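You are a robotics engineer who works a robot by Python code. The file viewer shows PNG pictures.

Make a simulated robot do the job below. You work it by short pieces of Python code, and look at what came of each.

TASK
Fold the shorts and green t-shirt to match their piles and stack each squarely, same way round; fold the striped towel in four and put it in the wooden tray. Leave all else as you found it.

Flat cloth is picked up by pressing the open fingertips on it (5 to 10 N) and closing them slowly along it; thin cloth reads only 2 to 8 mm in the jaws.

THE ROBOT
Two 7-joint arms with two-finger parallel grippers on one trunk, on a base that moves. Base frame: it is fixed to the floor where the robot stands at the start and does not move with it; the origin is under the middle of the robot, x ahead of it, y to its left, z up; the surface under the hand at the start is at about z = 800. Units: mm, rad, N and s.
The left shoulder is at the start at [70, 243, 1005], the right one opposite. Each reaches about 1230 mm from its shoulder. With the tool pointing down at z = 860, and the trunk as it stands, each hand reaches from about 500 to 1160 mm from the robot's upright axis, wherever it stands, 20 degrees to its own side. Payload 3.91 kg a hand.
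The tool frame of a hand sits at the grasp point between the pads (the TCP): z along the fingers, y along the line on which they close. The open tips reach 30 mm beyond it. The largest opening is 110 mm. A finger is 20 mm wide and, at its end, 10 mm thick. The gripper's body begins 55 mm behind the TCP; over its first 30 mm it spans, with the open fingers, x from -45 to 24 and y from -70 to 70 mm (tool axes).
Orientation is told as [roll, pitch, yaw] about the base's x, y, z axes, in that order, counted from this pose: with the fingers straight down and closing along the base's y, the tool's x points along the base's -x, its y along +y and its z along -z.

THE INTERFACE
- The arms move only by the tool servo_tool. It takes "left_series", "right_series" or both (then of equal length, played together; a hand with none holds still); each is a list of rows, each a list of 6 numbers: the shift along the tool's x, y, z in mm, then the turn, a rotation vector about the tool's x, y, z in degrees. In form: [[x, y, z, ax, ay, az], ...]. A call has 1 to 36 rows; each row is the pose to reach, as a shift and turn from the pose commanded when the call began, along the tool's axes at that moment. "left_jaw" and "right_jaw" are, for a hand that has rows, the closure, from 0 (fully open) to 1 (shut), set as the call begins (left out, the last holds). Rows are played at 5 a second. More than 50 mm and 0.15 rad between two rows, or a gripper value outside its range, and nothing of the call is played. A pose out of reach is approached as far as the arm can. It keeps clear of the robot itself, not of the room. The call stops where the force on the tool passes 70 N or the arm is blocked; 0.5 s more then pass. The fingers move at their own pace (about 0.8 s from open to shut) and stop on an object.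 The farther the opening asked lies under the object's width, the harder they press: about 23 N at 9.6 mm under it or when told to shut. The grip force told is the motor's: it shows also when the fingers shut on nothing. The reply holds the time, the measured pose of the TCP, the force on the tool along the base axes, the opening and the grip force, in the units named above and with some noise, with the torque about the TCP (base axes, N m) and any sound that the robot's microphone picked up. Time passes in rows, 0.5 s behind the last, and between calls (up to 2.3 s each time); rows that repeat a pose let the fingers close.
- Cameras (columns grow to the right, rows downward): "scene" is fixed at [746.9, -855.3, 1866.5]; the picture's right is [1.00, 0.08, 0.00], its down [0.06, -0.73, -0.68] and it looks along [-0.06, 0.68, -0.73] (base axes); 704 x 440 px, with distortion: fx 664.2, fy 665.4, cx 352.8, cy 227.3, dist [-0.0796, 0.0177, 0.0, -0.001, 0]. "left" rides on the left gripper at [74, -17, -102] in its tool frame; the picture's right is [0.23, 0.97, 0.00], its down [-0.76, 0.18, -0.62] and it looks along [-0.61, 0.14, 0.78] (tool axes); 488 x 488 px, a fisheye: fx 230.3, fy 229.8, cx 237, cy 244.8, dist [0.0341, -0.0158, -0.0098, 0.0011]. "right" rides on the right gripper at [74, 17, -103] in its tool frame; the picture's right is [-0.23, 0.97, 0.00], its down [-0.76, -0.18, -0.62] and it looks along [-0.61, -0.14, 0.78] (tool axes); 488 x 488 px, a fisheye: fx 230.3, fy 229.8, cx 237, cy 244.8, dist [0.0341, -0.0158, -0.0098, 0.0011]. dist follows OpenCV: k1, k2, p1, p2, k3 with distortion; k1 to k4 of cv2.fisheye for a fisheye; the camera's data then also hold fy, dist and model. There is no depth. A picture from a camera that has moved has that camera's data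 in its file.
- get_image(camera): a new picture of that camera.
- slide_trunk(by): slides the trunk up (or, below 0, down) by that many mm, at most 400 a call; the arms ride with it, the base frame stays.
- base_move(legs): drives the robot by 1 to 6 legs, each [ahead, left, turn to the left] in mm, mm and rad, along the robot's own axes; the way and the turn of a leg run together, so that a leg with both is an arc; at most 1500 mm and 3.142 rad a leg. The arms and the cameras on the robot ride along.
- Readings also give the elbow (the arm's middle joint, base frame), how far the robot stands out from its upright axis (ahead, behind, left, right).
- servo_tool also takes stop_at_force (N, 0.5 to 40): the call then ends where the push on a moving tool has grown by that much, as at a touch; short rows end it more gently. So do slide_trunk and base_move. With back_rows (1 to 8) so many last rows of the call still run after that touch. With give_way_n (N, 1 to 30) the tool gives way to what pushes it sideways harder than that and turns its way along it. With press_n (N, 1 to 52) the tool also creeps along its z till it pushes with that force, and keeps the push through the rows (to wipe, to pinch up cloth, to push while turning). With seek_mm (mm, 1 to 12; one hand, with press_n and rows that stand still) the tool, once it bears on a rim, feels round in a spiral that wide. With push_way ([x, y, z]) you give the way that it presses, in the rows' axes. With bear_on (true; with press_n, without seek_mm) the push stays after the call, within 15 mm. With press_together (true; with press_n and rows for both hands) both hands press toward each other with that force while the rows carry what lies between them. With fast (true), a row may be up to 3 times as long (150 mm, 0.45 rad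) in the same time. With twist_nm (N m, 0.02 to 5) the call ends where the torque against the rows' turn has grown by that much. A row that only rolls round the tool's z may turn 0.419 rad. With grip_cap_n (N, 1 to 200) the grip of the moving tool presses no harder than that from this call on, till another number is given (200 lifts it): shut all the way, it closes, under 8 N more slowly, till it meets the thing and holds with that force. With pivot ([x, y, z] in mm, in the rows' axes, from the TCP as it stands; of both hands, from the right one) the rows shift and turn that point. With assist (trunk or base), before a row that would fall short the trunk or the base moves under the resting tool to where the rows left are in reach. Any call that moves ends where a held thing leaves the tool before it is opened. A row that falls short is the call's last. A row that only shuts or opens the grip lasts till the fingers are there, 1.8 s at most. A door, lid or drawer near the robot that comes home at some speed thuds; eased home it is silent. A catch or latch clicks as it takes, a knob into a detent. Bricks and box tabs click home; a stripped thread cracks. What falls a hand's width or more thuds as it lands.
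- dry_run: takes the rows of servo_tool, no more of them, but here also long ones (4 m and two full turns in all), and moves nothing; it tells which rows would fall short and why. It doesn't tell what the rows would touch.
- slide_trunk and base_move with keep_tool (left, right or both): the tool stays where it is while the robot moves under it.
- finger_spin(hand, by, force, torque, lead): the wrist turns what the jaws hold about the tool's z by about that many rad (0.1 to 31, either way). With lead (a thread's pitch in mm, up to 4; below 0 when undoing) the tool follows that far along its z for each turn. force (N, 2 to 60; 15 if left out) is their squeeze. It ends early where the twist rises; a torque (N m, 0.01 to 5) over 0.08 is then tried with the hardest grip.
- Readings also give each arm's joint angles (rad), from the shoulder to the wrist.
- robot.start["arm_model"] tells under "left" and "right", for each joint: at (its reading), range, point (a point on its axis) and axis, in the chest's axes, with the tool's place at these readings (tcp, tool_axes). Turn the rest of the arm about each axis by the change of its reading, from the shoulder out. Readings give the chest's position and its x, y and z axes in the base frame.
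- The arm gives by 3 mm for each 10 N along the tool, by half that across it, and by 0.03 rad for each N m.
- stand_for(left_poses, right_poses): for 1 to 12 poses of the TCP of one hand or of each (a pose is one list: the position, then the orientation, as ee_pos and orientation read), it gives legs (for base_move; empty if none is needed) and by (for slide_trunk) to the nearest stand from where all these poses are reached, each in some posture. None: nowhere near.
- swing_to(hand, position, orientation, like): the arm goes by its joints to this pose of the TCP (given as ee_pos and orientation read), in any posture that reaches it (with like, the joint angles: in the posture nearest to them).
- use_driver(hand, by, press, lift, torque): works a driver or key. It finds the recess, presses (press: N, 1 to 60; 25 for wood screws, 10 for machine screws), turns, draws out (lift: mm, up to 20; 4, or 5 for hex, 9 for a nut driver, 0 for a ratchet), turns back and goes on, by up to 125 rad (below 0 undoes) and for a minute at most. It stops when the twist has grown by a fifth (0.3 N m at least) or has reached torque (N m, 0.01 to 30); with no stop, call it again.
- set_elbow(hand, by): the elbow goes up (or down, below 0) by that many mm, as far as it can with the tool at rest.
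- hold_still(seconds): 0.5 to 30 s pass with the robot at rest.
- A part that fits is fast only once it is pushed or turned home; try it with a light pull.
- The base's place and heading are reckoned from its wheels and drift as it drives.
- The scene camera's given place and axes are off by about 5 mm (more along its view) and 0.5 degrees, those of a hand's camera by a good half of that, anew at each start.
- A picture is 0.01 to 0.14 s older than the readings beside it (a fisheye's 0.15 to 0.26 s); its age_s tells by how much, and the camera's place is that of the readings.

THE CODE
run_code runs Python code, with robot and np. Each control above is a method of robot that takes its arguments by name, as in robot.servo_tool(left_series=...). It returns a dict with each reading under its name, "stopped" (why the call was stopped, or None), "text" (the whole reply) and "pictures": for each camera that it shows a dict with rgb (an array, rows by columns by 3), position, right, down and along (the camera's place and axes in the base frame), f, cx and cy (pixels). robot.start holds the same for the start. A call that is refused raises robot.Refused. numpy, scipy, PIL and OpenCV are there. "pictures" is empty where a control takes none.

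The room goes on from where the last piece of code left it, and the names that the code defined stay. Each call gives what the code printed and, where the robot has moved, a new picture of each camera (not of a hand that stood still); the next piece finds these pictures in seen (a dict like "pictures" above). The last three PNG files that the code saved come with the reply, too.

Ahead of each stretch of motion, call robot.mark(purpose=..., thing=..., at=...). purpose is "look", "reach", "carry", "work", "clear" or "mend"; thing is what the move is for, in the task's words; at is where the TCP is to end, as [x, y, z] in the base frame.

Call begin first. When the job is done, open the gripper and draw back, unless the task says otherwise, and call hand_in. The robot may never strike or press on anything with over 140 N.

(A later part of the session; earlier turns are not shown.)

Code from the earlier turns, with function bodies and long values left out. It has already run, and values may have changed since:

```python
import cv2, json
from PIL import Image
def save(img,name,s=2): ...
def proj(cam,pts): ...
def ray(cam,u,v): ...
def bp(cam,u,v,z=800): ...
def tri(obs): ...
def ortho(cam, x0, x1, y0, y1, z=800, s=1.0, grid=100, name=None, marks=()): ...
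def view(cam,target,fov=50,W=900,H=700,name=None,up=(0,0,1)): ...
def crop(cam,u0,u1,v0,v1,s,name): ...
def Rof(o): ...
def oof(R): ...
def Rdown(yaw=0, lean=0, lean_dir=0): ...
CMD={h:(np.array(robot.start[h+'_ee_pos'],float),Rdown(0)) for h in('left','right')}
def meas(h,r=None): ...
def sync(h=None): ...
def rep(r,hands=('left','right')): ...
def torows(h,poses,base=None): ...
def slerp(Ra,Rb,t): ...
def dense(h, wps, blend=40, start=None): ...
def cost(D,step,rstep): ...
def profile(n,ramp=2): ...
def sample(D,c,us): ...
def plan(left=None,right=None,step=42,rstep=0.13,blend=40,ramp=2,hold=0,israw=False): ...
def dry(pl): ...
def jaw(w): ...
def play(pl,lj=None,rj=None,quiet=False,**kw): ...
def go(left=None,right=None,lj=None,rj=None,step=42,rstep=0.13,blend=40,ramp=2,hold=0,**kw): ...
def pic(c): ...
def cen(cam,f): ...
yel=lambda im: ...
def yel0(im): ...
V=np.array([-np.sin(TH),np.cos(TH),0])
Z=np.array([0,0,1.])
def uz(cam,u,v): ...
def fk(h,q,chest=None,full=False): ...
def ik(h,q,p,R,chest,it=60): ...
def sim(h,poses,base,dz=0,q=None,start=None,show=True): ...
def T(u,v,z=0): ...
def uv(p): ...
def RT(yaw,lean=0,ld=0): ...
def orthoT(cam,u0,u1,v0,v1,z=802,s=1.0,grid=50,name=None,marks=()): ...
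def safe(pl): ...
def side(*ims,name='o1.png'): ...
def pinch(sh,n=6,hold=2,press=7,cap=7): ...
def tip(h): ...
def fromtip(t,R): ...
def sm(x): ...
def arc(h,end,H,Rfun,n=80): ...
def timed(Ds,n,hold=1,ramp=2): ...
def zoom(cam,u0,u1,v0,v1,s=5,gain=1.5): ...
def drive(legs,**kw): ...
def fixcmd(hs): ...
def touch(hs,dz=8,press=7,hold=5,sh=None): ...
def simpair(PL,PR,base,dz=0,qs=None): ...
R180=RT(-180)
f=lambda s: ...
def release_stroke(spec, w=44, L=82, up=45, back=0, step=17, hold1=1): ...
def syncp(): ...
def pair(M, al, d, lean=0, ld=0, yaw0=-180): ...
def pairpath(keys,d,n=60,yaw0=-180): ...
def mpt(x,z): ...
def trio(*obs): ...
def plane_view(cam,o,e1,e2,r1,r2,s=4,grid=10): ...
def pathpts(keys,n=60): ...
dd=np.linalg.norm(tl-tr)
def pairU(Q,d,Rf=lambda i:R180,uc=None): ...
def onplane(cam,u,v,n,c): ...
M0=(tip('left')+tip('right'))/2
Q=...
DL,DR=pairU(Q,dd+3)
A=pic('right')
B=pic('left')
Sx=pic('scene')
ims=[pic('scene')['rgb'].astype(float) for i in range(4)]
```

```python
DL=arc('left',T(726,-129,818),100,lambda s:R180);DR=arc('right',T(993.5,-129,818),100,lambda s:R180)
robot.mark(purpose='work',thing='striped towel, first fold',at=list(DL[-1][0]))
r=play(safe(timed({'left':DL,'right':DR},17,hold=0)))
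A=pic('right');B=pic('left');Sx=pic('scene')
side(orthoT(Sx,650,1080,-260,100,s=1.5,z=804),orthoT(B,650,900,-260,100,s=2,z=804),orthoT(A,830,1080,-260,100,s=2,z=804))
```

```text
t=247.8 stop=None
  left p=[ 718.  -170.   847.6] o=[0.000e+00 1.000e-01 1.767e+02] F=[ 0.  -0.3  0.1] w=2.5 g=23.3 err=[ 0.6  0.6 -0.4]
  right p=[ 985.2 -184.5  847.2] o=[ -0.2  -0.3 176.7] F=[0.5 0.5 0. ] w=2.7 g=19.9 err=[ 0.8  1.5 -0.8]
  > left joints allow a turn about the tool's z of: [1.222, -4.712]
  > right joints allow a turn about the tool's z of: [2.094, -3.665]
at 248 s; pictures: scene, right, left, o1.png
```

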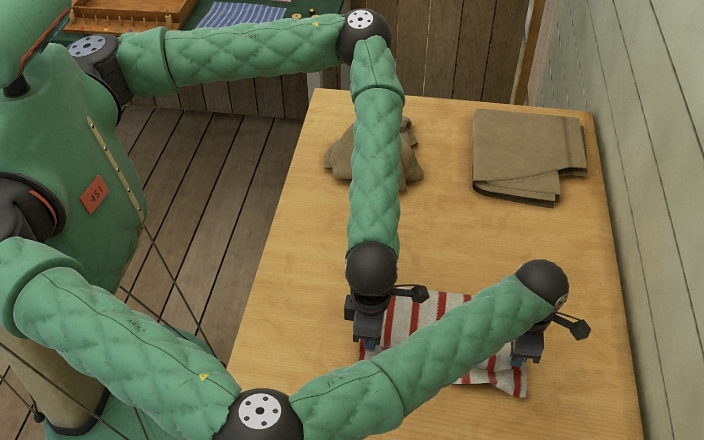

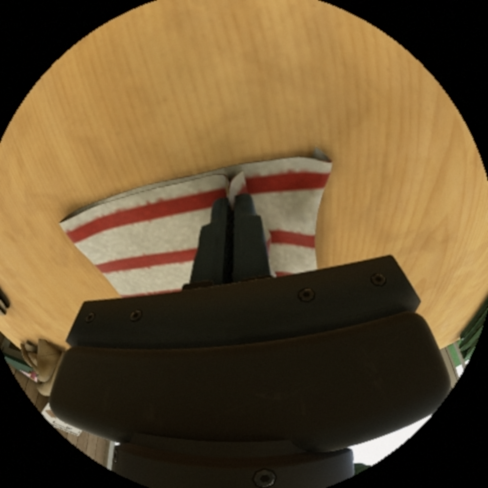

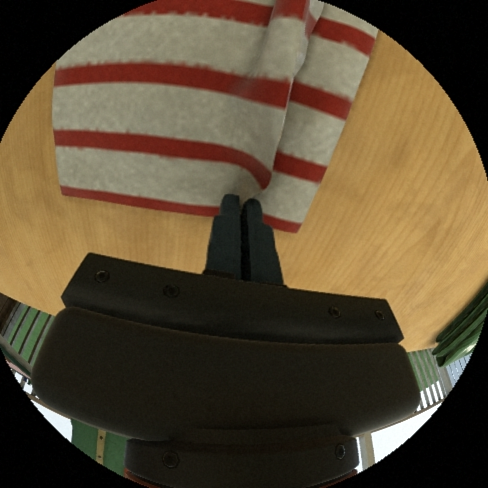

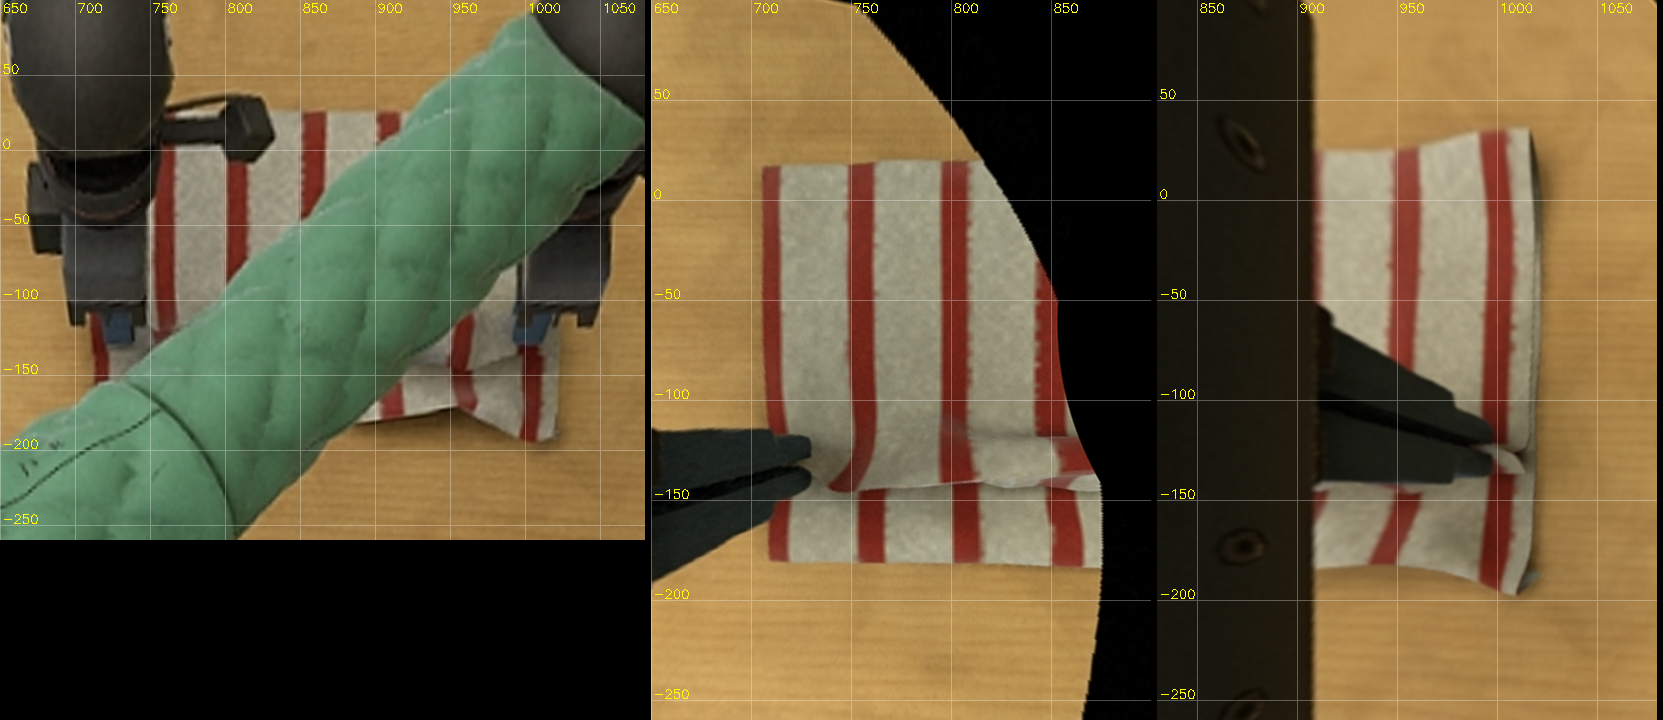

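```python
def unpinch(sh,w=48,press=3.5,zt=None):
    hs=list(sh)
    if zt is not None:
        go(**{h:[(np.r_[CMD[h][0][:2],zt],CMD[h][1])] for h in hs},step=8,ramp=0,quiet=True)
    touch(hs,dz=3,hold=1,press=press+.5)
    pl={h:[(CMD[h][0]+np.asarray(d,float)*min(1,(i+1)/2),CMD[h][1]) for i in range(3)] for h,d in sh.items()}
    r=play(pl,lj=w,rj=w,press_n=press);fixcmd(hs);return r
robot.mark(purpose='work',thing='striped towel, first fold',at=list(T(726,-151,834)))
r=unpinch({'left':-V*22,'right':-V*24},zt=840)
robot.mark(purpose='clear',thing='striped towel',at=list(T(726,-140,930)))
r=go(left=[(CMD['left'][0]+Z*30-V*3,R180),(T(745,-120,935),R180)],right=[(CMD['right'][0]+Z*30-V*3,R180),(T(985,-140,935),R180)],step=26,blend=15,hold=1)
A=pic('right');B=pic('left');Sx=pic('scene')
side(orthoT(B,660,930,-240,70,s=2.6,z=805),orthoT(A,830,1080,-240,70,s=2.6,z=805))
```

```text
t=249.4 stop=None
  left p=[ 717.4 -170.3  833.5] o=[-1.000e-01  2.000e-01  1.767e+02] F=[0.4 0.7 1.4] w=2.7 g=23.5 err=[ 0.   0.3 -3.5]
  right p=[ 985.  -184.5  833.4] o=[ -0.2  -0.3 176.7] F=[ 0.2 -0.4  3.3] w=2.7 g=20.1 err=[ 0.6  1.5 -3.6]
  > left joints allow a turn about the tool's z of: [1.222, -4.712]
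  > right joints allow a turn about the tool's z of: [2.094, -3.665]
t=250.4 stop=None
  left p=[ 716.9 -191.8  833.4] o=[-1.000e-01  0.000e+00  1.767e+02] F=[0.  0.4 2.2] w=47.7 g=0.1 err=[ 0.8  0.5 -0.1]
  right p=[ 984.1 -208.   832.8] o=[-3.000e-01  1.000e-01  1.767e+02] F=[-0.1  0.6  2.3] w=48.2 g=0.0 err=[ 0.5  0.5 -0.6]
  > left joints allow a turn about the tool's z of: [1.222, -4.712]
  > right joints allow a turn about the tool's z of: [2.269, -3.665]
t=252.4 stop=None
  left p=[ 736.8 -162.9  934.3] o=[-1.000e-01  0.000e+00  1.767e+02] F=[-0.1  0.2  0.1] w=48.2 g=0.0 err=[-0.1 -0.2 -0.7]
  right p=[ 975.2 -197.7  934.1] o=[-3.000e-01  1.000e-01  1.767e+02] F=[ 0.6  0.2 -0.4] w=48.4 g=0.1 err=[-0.1 -1.2 -0.9]
  > left joints allow a turn about the tool's z of: [1.222, -5.236]
  > right joints allow a turn about the tool's z of: [2.094, -3.665]
at 252 s; pictures: scene, right, left, o1.png
```

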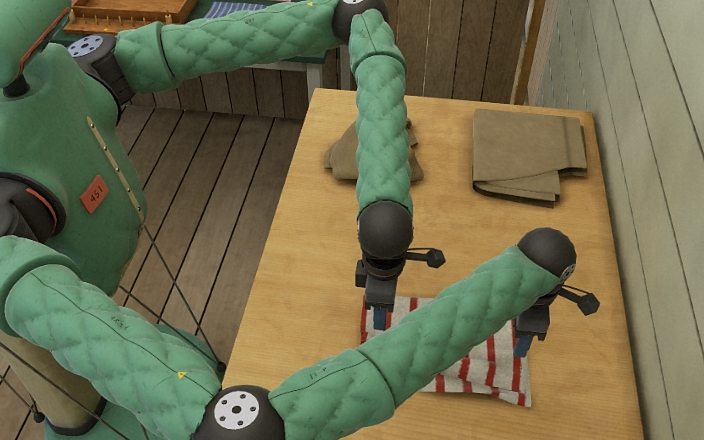

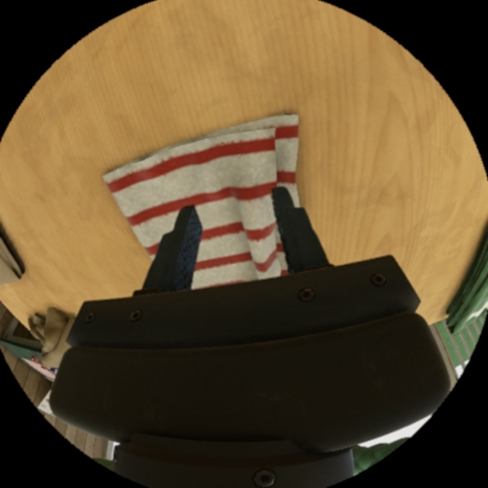

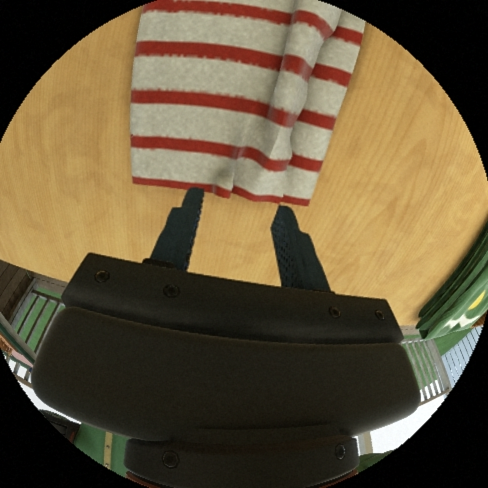

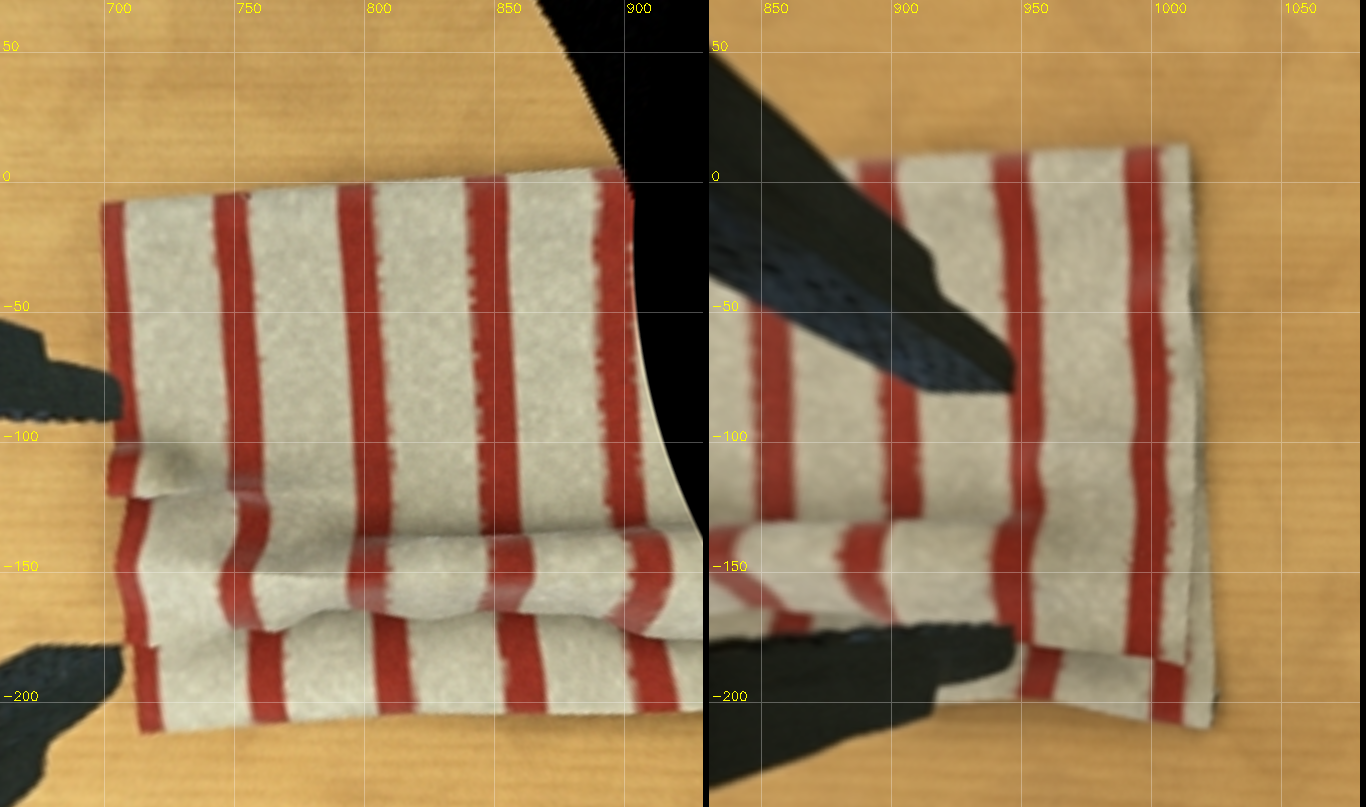

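```python
robot.mark(purpose='mend',thing='striped towel, first fold',at=list(T(728,-149,834)))
r=go(left=[(T(728,-149,848),R180)],right=[(T(994,-154,848),R180)],lj=44,rj=44,step=22,ramp=1)
r=touch(['left','right'],dz=10,hold=3,press=5)
r=pinch({'left':V*8,'right':V*8},n=4,hold=4,cap=30,press=5);fixcmd(['left','right'])
tl,tr=tip('left'),tip('right');print(uv(tl),uv(tr))
r=go(left=[fromtip(tl+Z*60+V*14,R180)],right=[fromtip(tr+Z*60+V*19,R180)],lj=0,rj=0,grip_cap_n=200,step=18,ramp=1)
A=pic('right');B=pic('left')
side(zoom(B,60,400,0,290,2.6,1.1),zoom(A,60,400,60,290,2.6,1.1))
```

```text
t=254.0 stop=None
  left p=[ 717.5 -191.2  847.7] o=[ -0.2   0.  176.7] F=[0.  0.2 0. ] w=44.1 g=0.1 err=[-0.7 -0.5 -0.3]
  right p=[ 983.2 -212.3  847.5] o=[-1.000e-01  0.000e+00  1.767e+02] F=[ 0.4  0.6 -0.2] w=44.4 g=0.0 err=[-0.3 -1.3 -0.5]
  > left joints allow a turn about the tool's z of: [1.222, -4.712]
  > right joints allow a turn about the tool's z of: [2.269, -3.665]
t=255.4 stop=None
  left p=[ 717.7 -191.1  833.8] o=[ -0.2   0.  176.7] F=[-0.3  0.2  3.2] w=44.1 g=0.0 err=[-0.5 -0.4 -4.2]
  right p=[ 983.  -211.8  832.4] o=[-1.000e-01  2.000e-01  1.767e+02] F=[-0.2 -0.3  6.3] w=44.4 g=0.2 err=[-0.5 -0.8 -5.6]
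  > left joints allow a turn about the tool's z of: [1.222, -4.712]
  > right joints allow a turn about the tool's z of: [2.269, -3.665]
t=257.2 stop=None
  left p=[ 718.  -183.9  833.7] o=[-2.000e-01 -1.000e-01  1.766e+02] F=[ 0.4 -1.6  6.4] w=5.2 g=2.5 err=[-0.2 -0.8 -0.1]
  right p=[ 983.5 -204.3  832.4] o=[0.000e+00 1.000e-01 1.766e+02] F=[-0.4 -0.6  4.5] w=2.7 g=23.2 err=[ 0.  -0.5  0. ]
  > left joints allow a turn about the tool's z of: [1.222, -4.712]
  > right joints allow a turn about the tool's z of: [2.094, -3.665]
[ 727.39544889 -142.26408872] [ 993.62950735 -147.34701262]
t=258.7 stop=None
  left p=[ 719.5 -169.   891.7] o=[ -0.3  -0.2 176.6] F=[0.2 0.1 0.1] w=2.7 g=22.9 err=[ 0.7  0.9 -0.1]
  right p=[ 984.6 -184.7  890.9] o=[-1.000e-01  0.000e+00  1.766e+02] F=[ 0.7  0.4 -0.2] w=2.7 g=23.2 err=[ 0.   0.6 -0.1]
  > left joints allow a turn about the tool's z of: [1.222, -5.236]
  > right joints allow a turn about the tool's z of: [2.094, -3.665]
at 259 s; pictures: scene, right, left, o1.png
```

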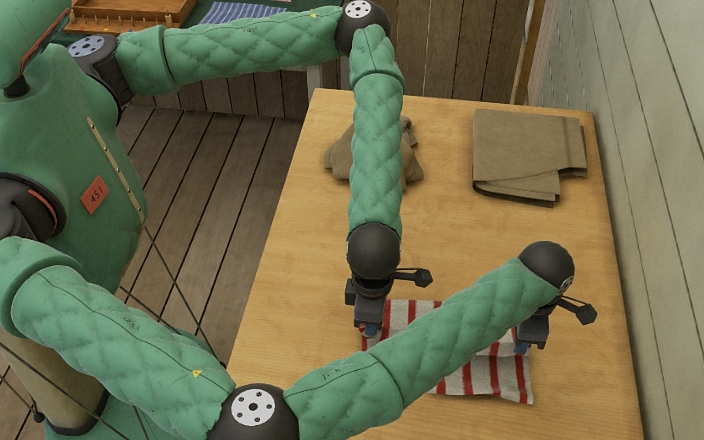

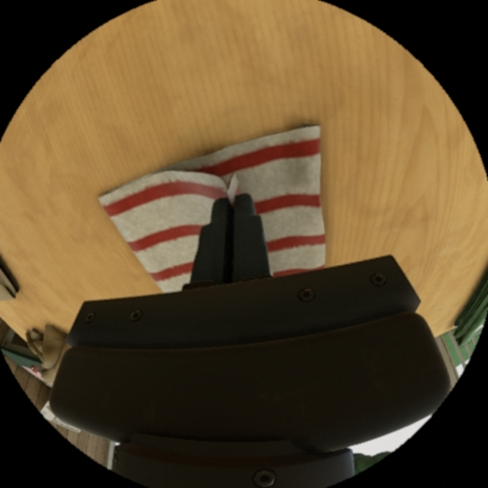

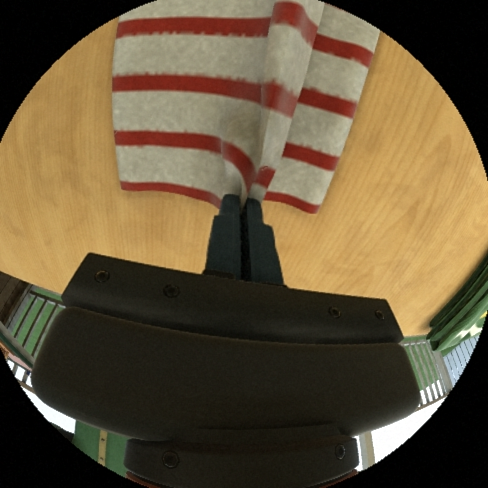

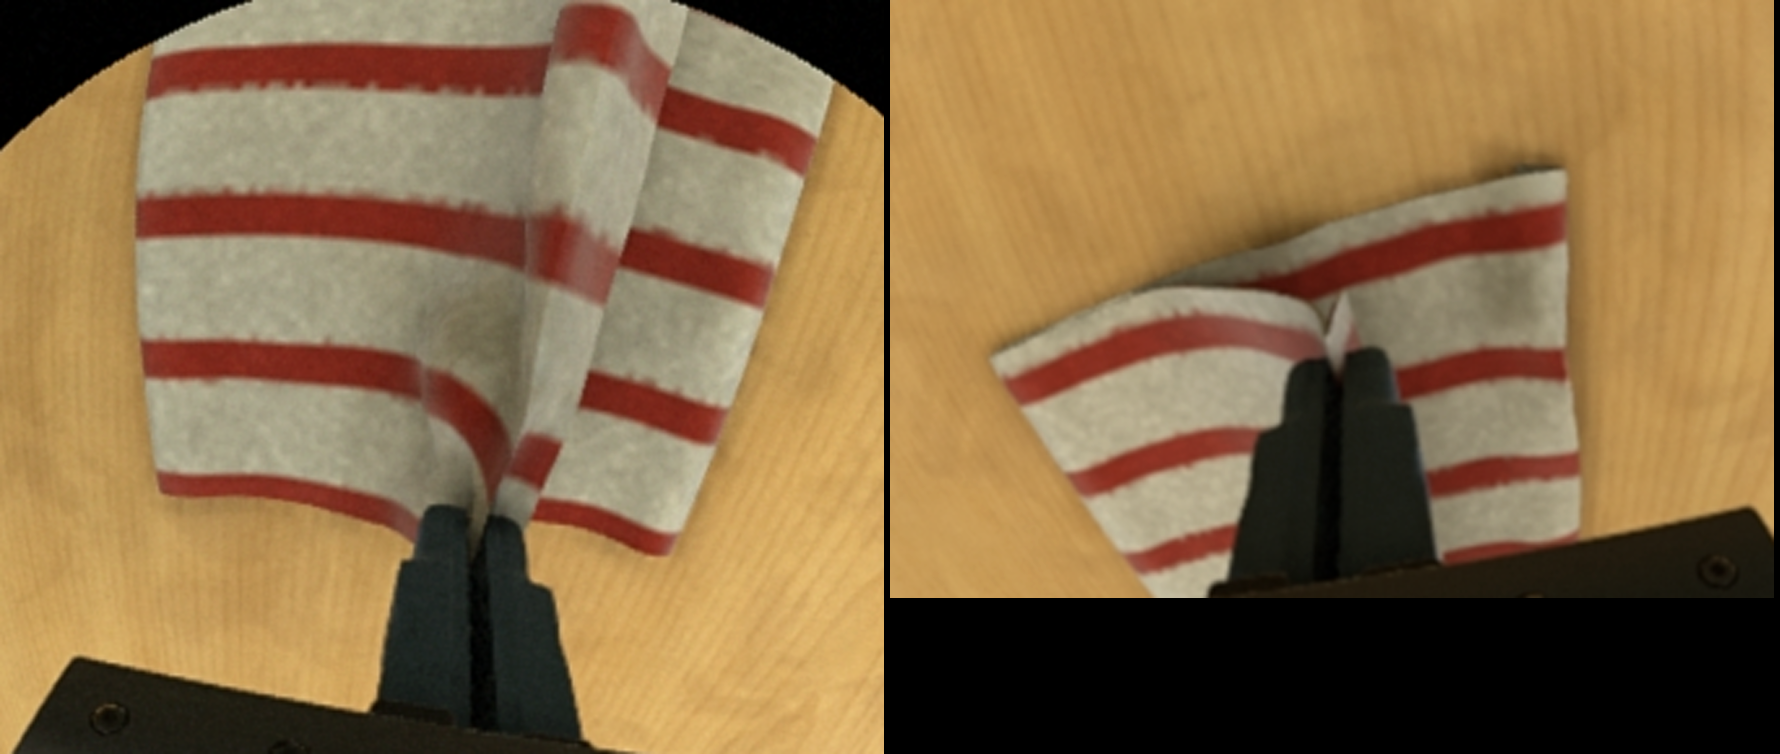

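```python
tl,tr=tip('left'),tip('right');M0=(tl+tr)/2;dd=np.linalg.norm(tl-tr);print(dd)
Q=pathpts([M0,T(858,-70,1020),T(856,20,1170),T(855,110,1200),T(855,125,1185),T(855,100,1135),T(855,0,1045),T(855,-140,925),T(855,-255,850)],120)
DL,DR=pairU(Q,(dd,dd+2))
robot.mark(purpose='mend',thing='striped towel, first fold',at=list(DL[-1][0]))
pl=safe(plan(DL,DR,israw=True,step=32,hold=0))
r=play(pl)
A=pic('right');B=pic('left');Sx=pic('scene')
side(orthoT(Sx,650,1080,-330,200,s=1.5,z=802),orthoT(B,650,1080,-330,200,s=1.4,z=802),orthoT(A,650,1080,-330,200,s=1.4,z=802))
```

```text
266.23507218431695
t=266.0 stop=None
  left p=[ 705.4 -294.9  879.5] o=[ -0.3  -0.2 176.6] F=[0.4 0.5 0.1] w=2.7 g=23.0 err=[ 0.4  1.2 -0.5]
  right p=[ 973.1 -311.4  879. ] o=[-1.000e-01  0.000e+00  1.766e+02] F=[ 0.3  0.1 -0.4] w=2.7 g=23.6 err=[ 0.3  0.1 -1. ]
  > left joints allow a turn about the tool's z of: [1.222, -4.887]
  > right joints allow a turn about the tool's z of: [2.269, -3.665]
at 266 s; pictures: scene, right, left, o1.png
```

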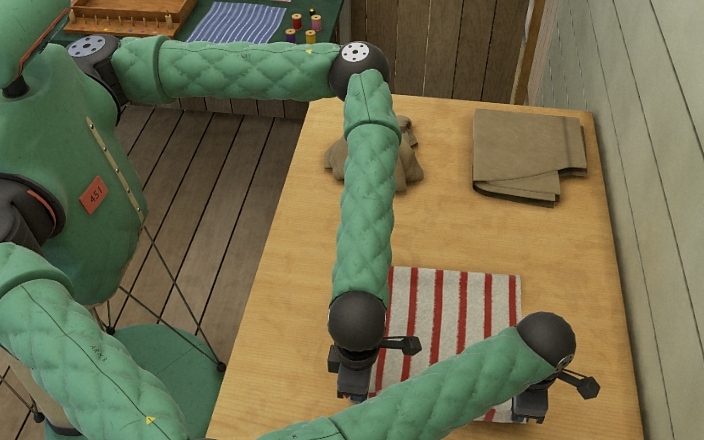

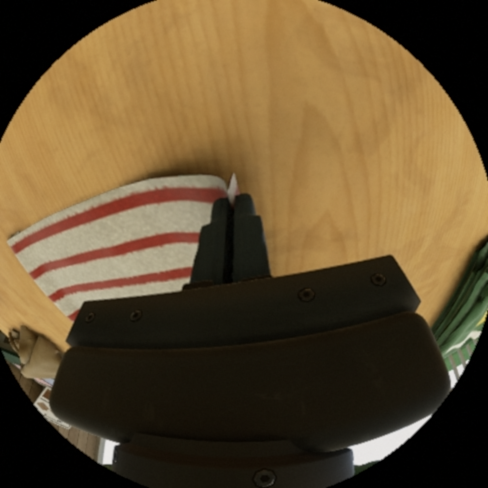

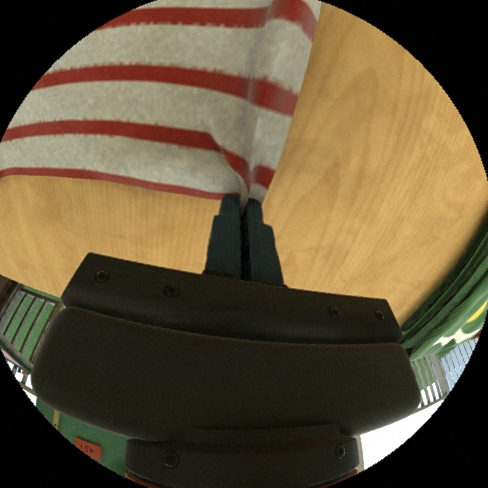

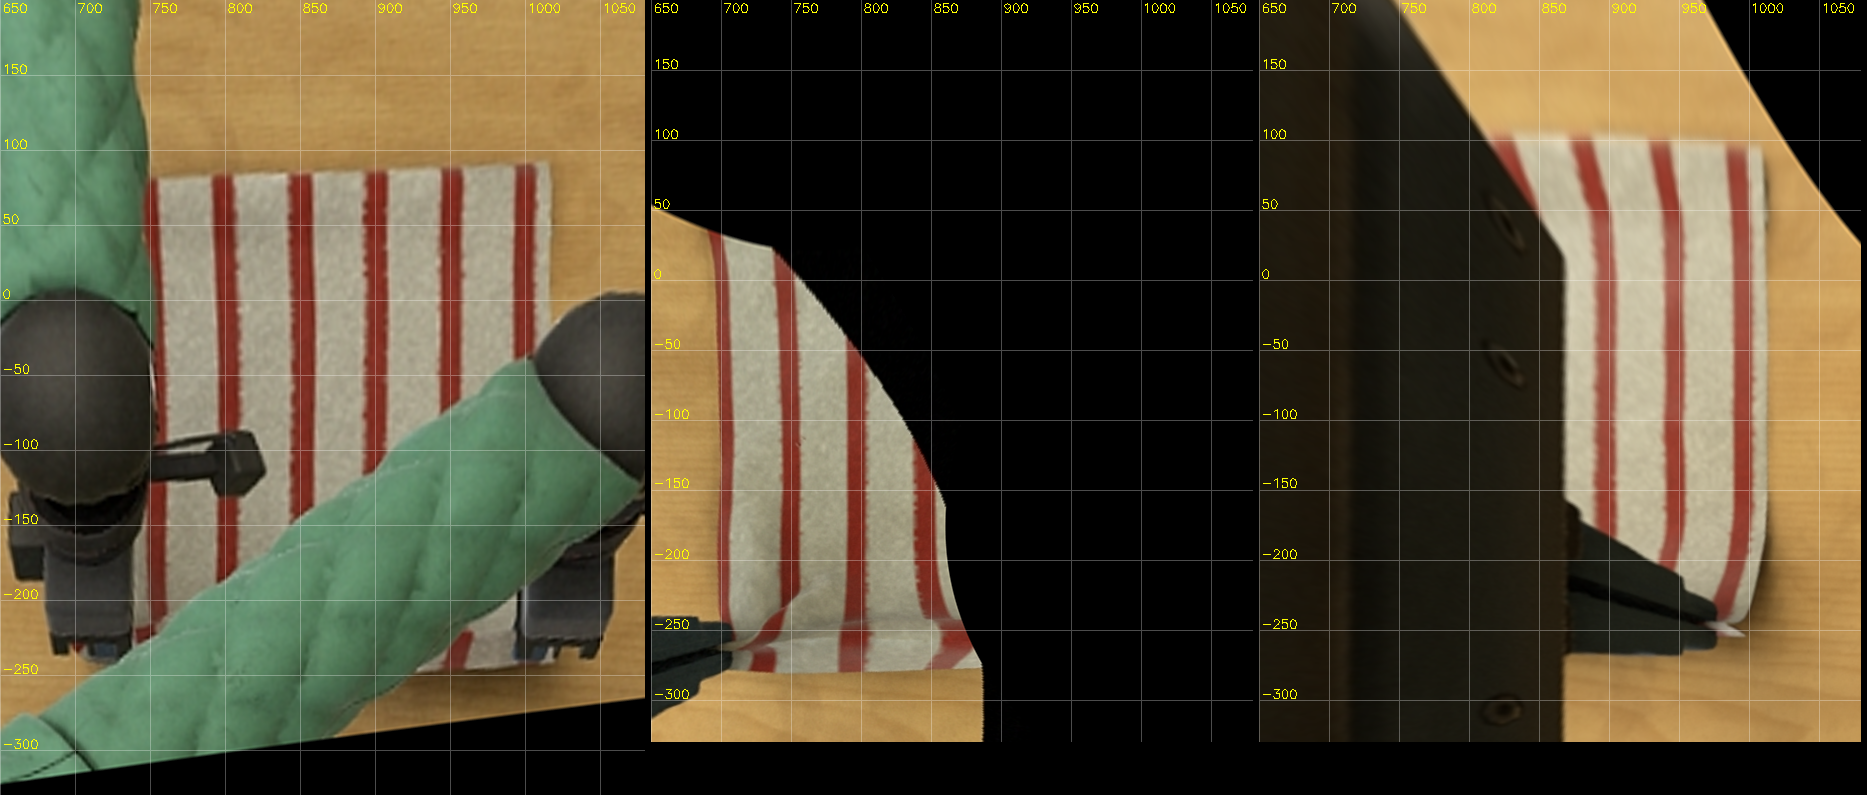

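```python
f=lambda s:RT(-180,12*sm((s-.4)/.6),-90)
DL=arc('left',T(719,23,818),88,f);DR=arc('right',T(987,33,818),88,f)
robot.mark(purpose='work',thing='striped towel, first fold',at=list(DL[-1][0]))
r=play(safe(timed({'left':DL,'right':DR},16,hold=0)))
A=pic('right');B=pic('left');Sx=pic('scene')
side(orthoT(B,650,900,-160,130,s=2.6,z=805),orthoT(A,830,1080,-160,130,s=2.6,z=805))
```

```text
t=270.6 stop=None
  left p=[720.1 -11.5 847.5] o=[ 11.8  -0.2 176.5] F=[ 0.4  0.1 -0.1] w=2.7 g=22.6 err=[0.6 0.7 0.2]
  right p=[987.3 -18.4 846.5] o=[ 11.7   0.  176.6] F=[ 0.3  0.4 -0.5] w=2.5 g=22.4 err=[-0.3 -0.8 -0.8]
  > left joints allow a turn about the tool's z of: [1.047, -4.887]
  > right joints allow a turn about the tool's z of: [1.92, -3.84]
at 271 s; pictures: scene, right, left, o1.png
```

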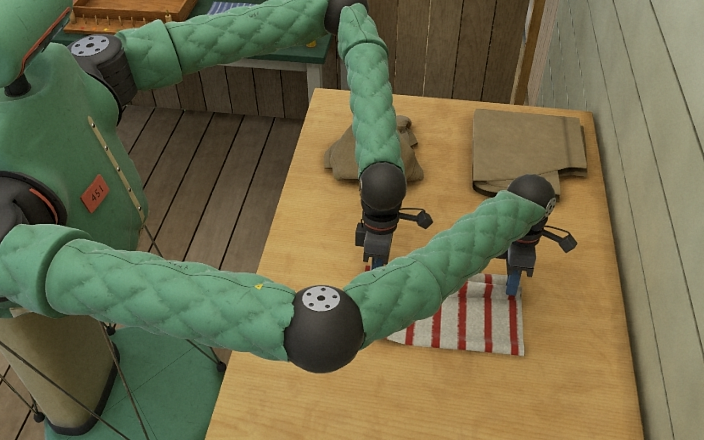

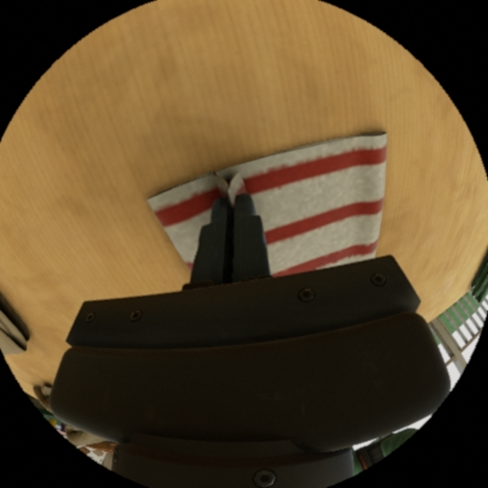

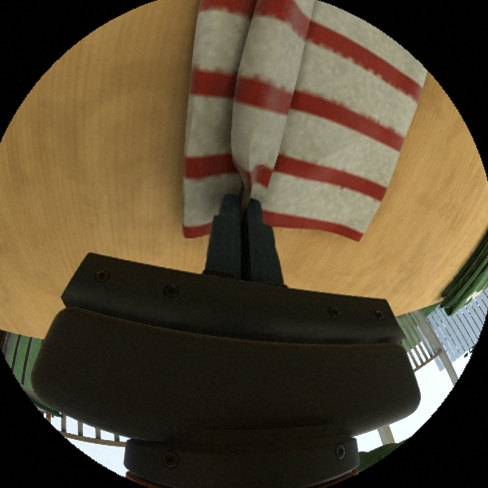

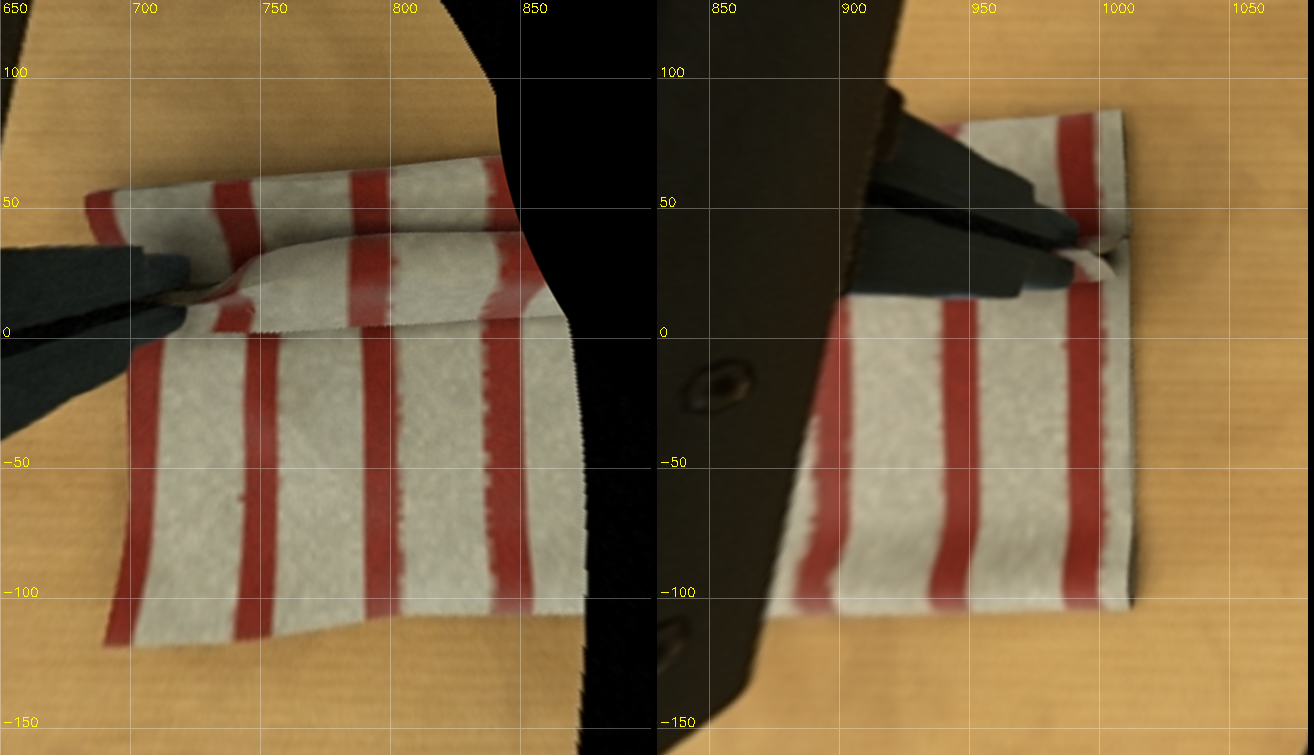

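```python
sc=pic('scene');L=pic('left');Rr=pic('right')
save(view(sc['rgb'],2) if False else sc['rgb'],'a.png') if False else None
```

```text
at 271 s; pictures: none, as the robot has not moved
```

```python
save(sc['rgb'],'o1.png',2)
side(cv2.resize(L['rgb'],None,fx=1.6,fy=1.6,interpolation=cv2.INTER_CUBIC),cv2.resize(Rr['rgb'],None,fx=1.6,fy=1.6,interpolation=cv2.INTER_CUBIC),name='o2.png')
a=orthoT(sc,620,1100,-160,160,z=803,s=2.2,grid=50,name='o3.png')
```

```text
at 271 s; pictures: o1.png, o2.png, o3.png
```

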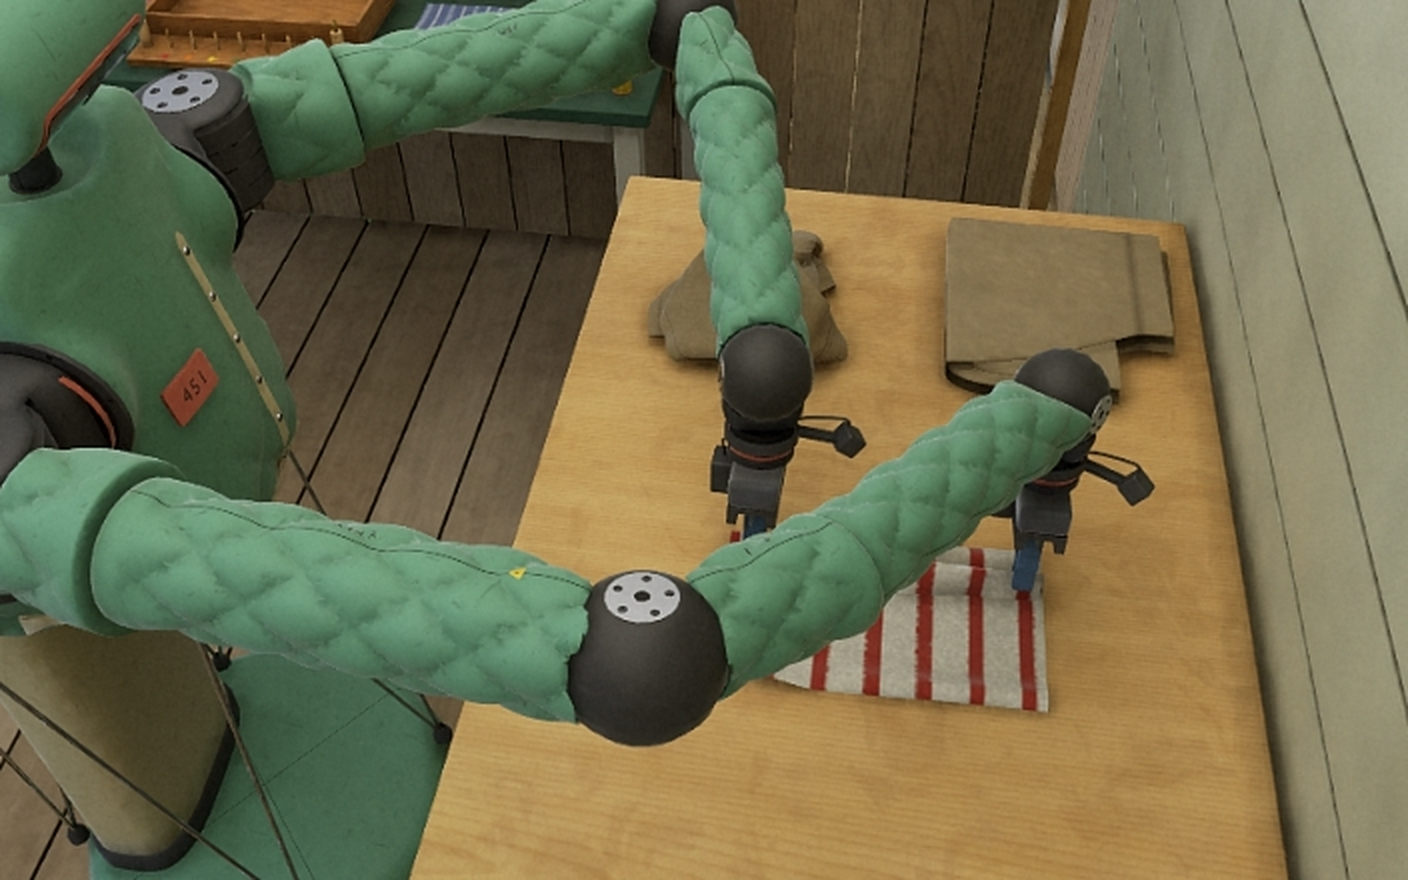

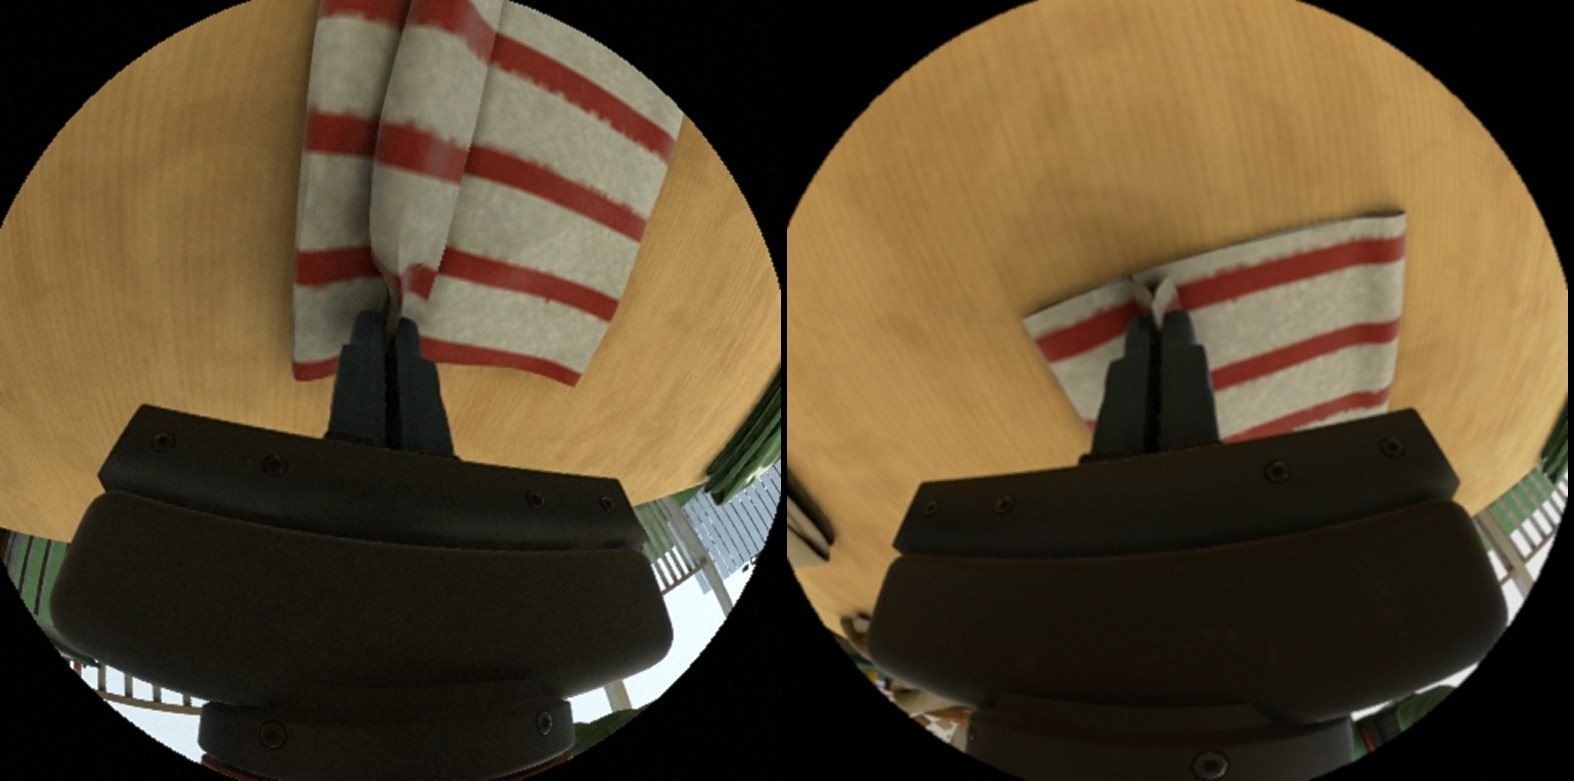

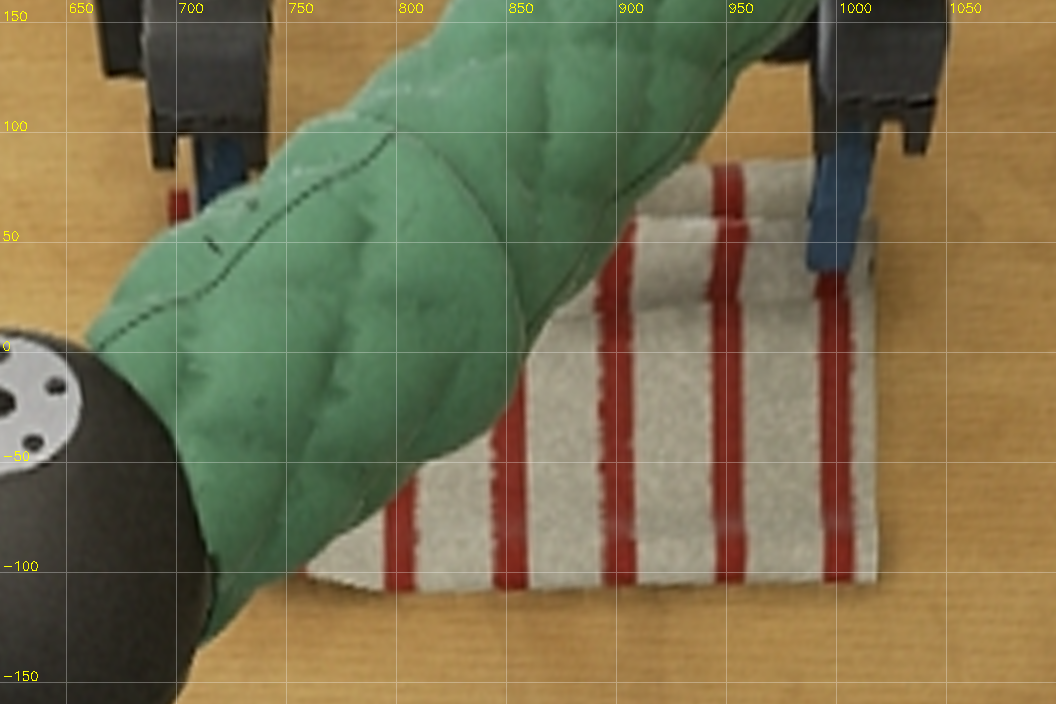

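```python
a=orthoT(L,660,1040,-140,120,z=802,s=2.6,grid=20,name='o1.png')
b=orthoT(Rr,660,1040,-140,120,z=802,s=2.6,grid=20,name='o2.png')
print(uv(L['position']),L['position'][2],uv(Rr['position']),Rr['position'][2])
print(uv(tip('left')),tip('left')[2],uv(tip('right')),tip('right')[2])
```

```text
[792.92601933  67.55603505] 943.4 [1059.64705747   41.86697491] 950.5
[719.  23.] 818.0 [987.  33.] 818.0
at 271 s; pictures: o1.png, o2.png
```

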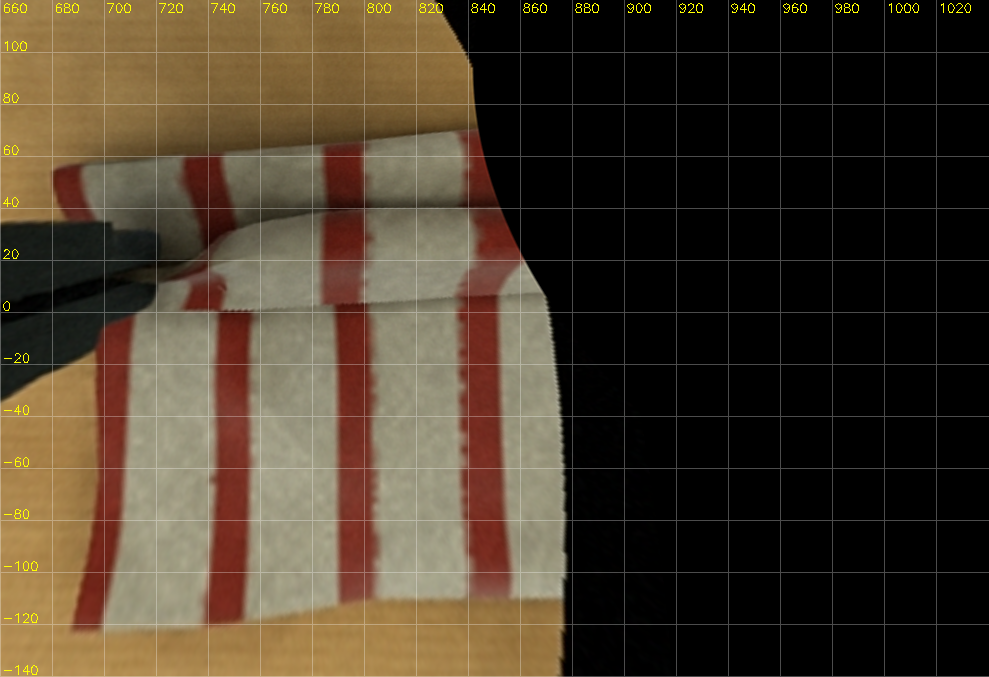

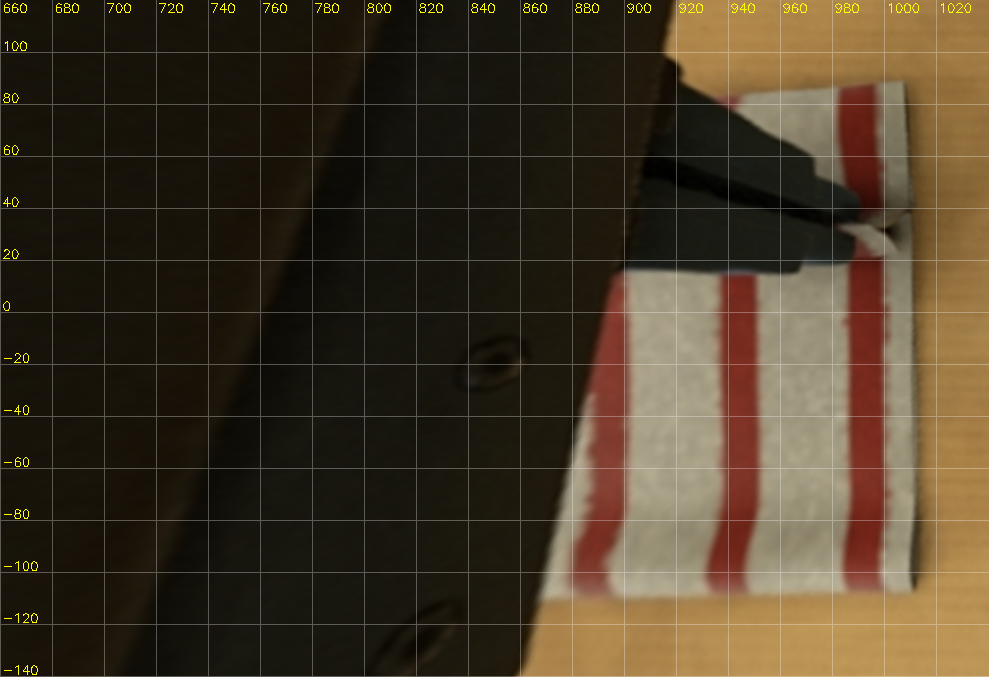

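```python
robot.mark(purpose='work',thing='striped towel',at=list(map(float,T(853,110,885))))
r=release_stroke({'left':(T(722,18,840),R180,V),'right':(T(984,28,840),R180,V)},w=50,L=84,up=70)
sc=pic('scene');L=pic('left');Rr=pic('right')
a=orthoT(L,660,1040,-140,140,z=802,s=2.0,grid=20)
b=orthoT(Rr,660,1040,-140,140,z=802,s=2.0,grid=20)
side(a,b,name='o1.png')
a=orthoT(sc,620,1100,-160,160,z=803,s=2.2,grid=50,name='o3.png')
```

```text
t=274.1 stop=None
  left p=[727.7  69.2 909.9] o=[ 0.000e+00 -1.000e-01  1.765e+02] F=[0.  0.3 0. ] w=50.5 g=0.1 err=[ 0.6  0.9 -0.1]
  right p=[989.4  62.9 909.6] o=[  0.2   0.  176.7] F=[ 0.6  0.3 -0.2] w=50.3 g=0.0 err=[ 0.1 -0.3 -0.4]
  > left joints allow a turn about the tool's z of: [1.047, -4.887]
  > right joints allow a turn about the tool's z of: [2.094, -3.84]
at 274 s; pictures: scene, right, left, o1.png, o3.png
```

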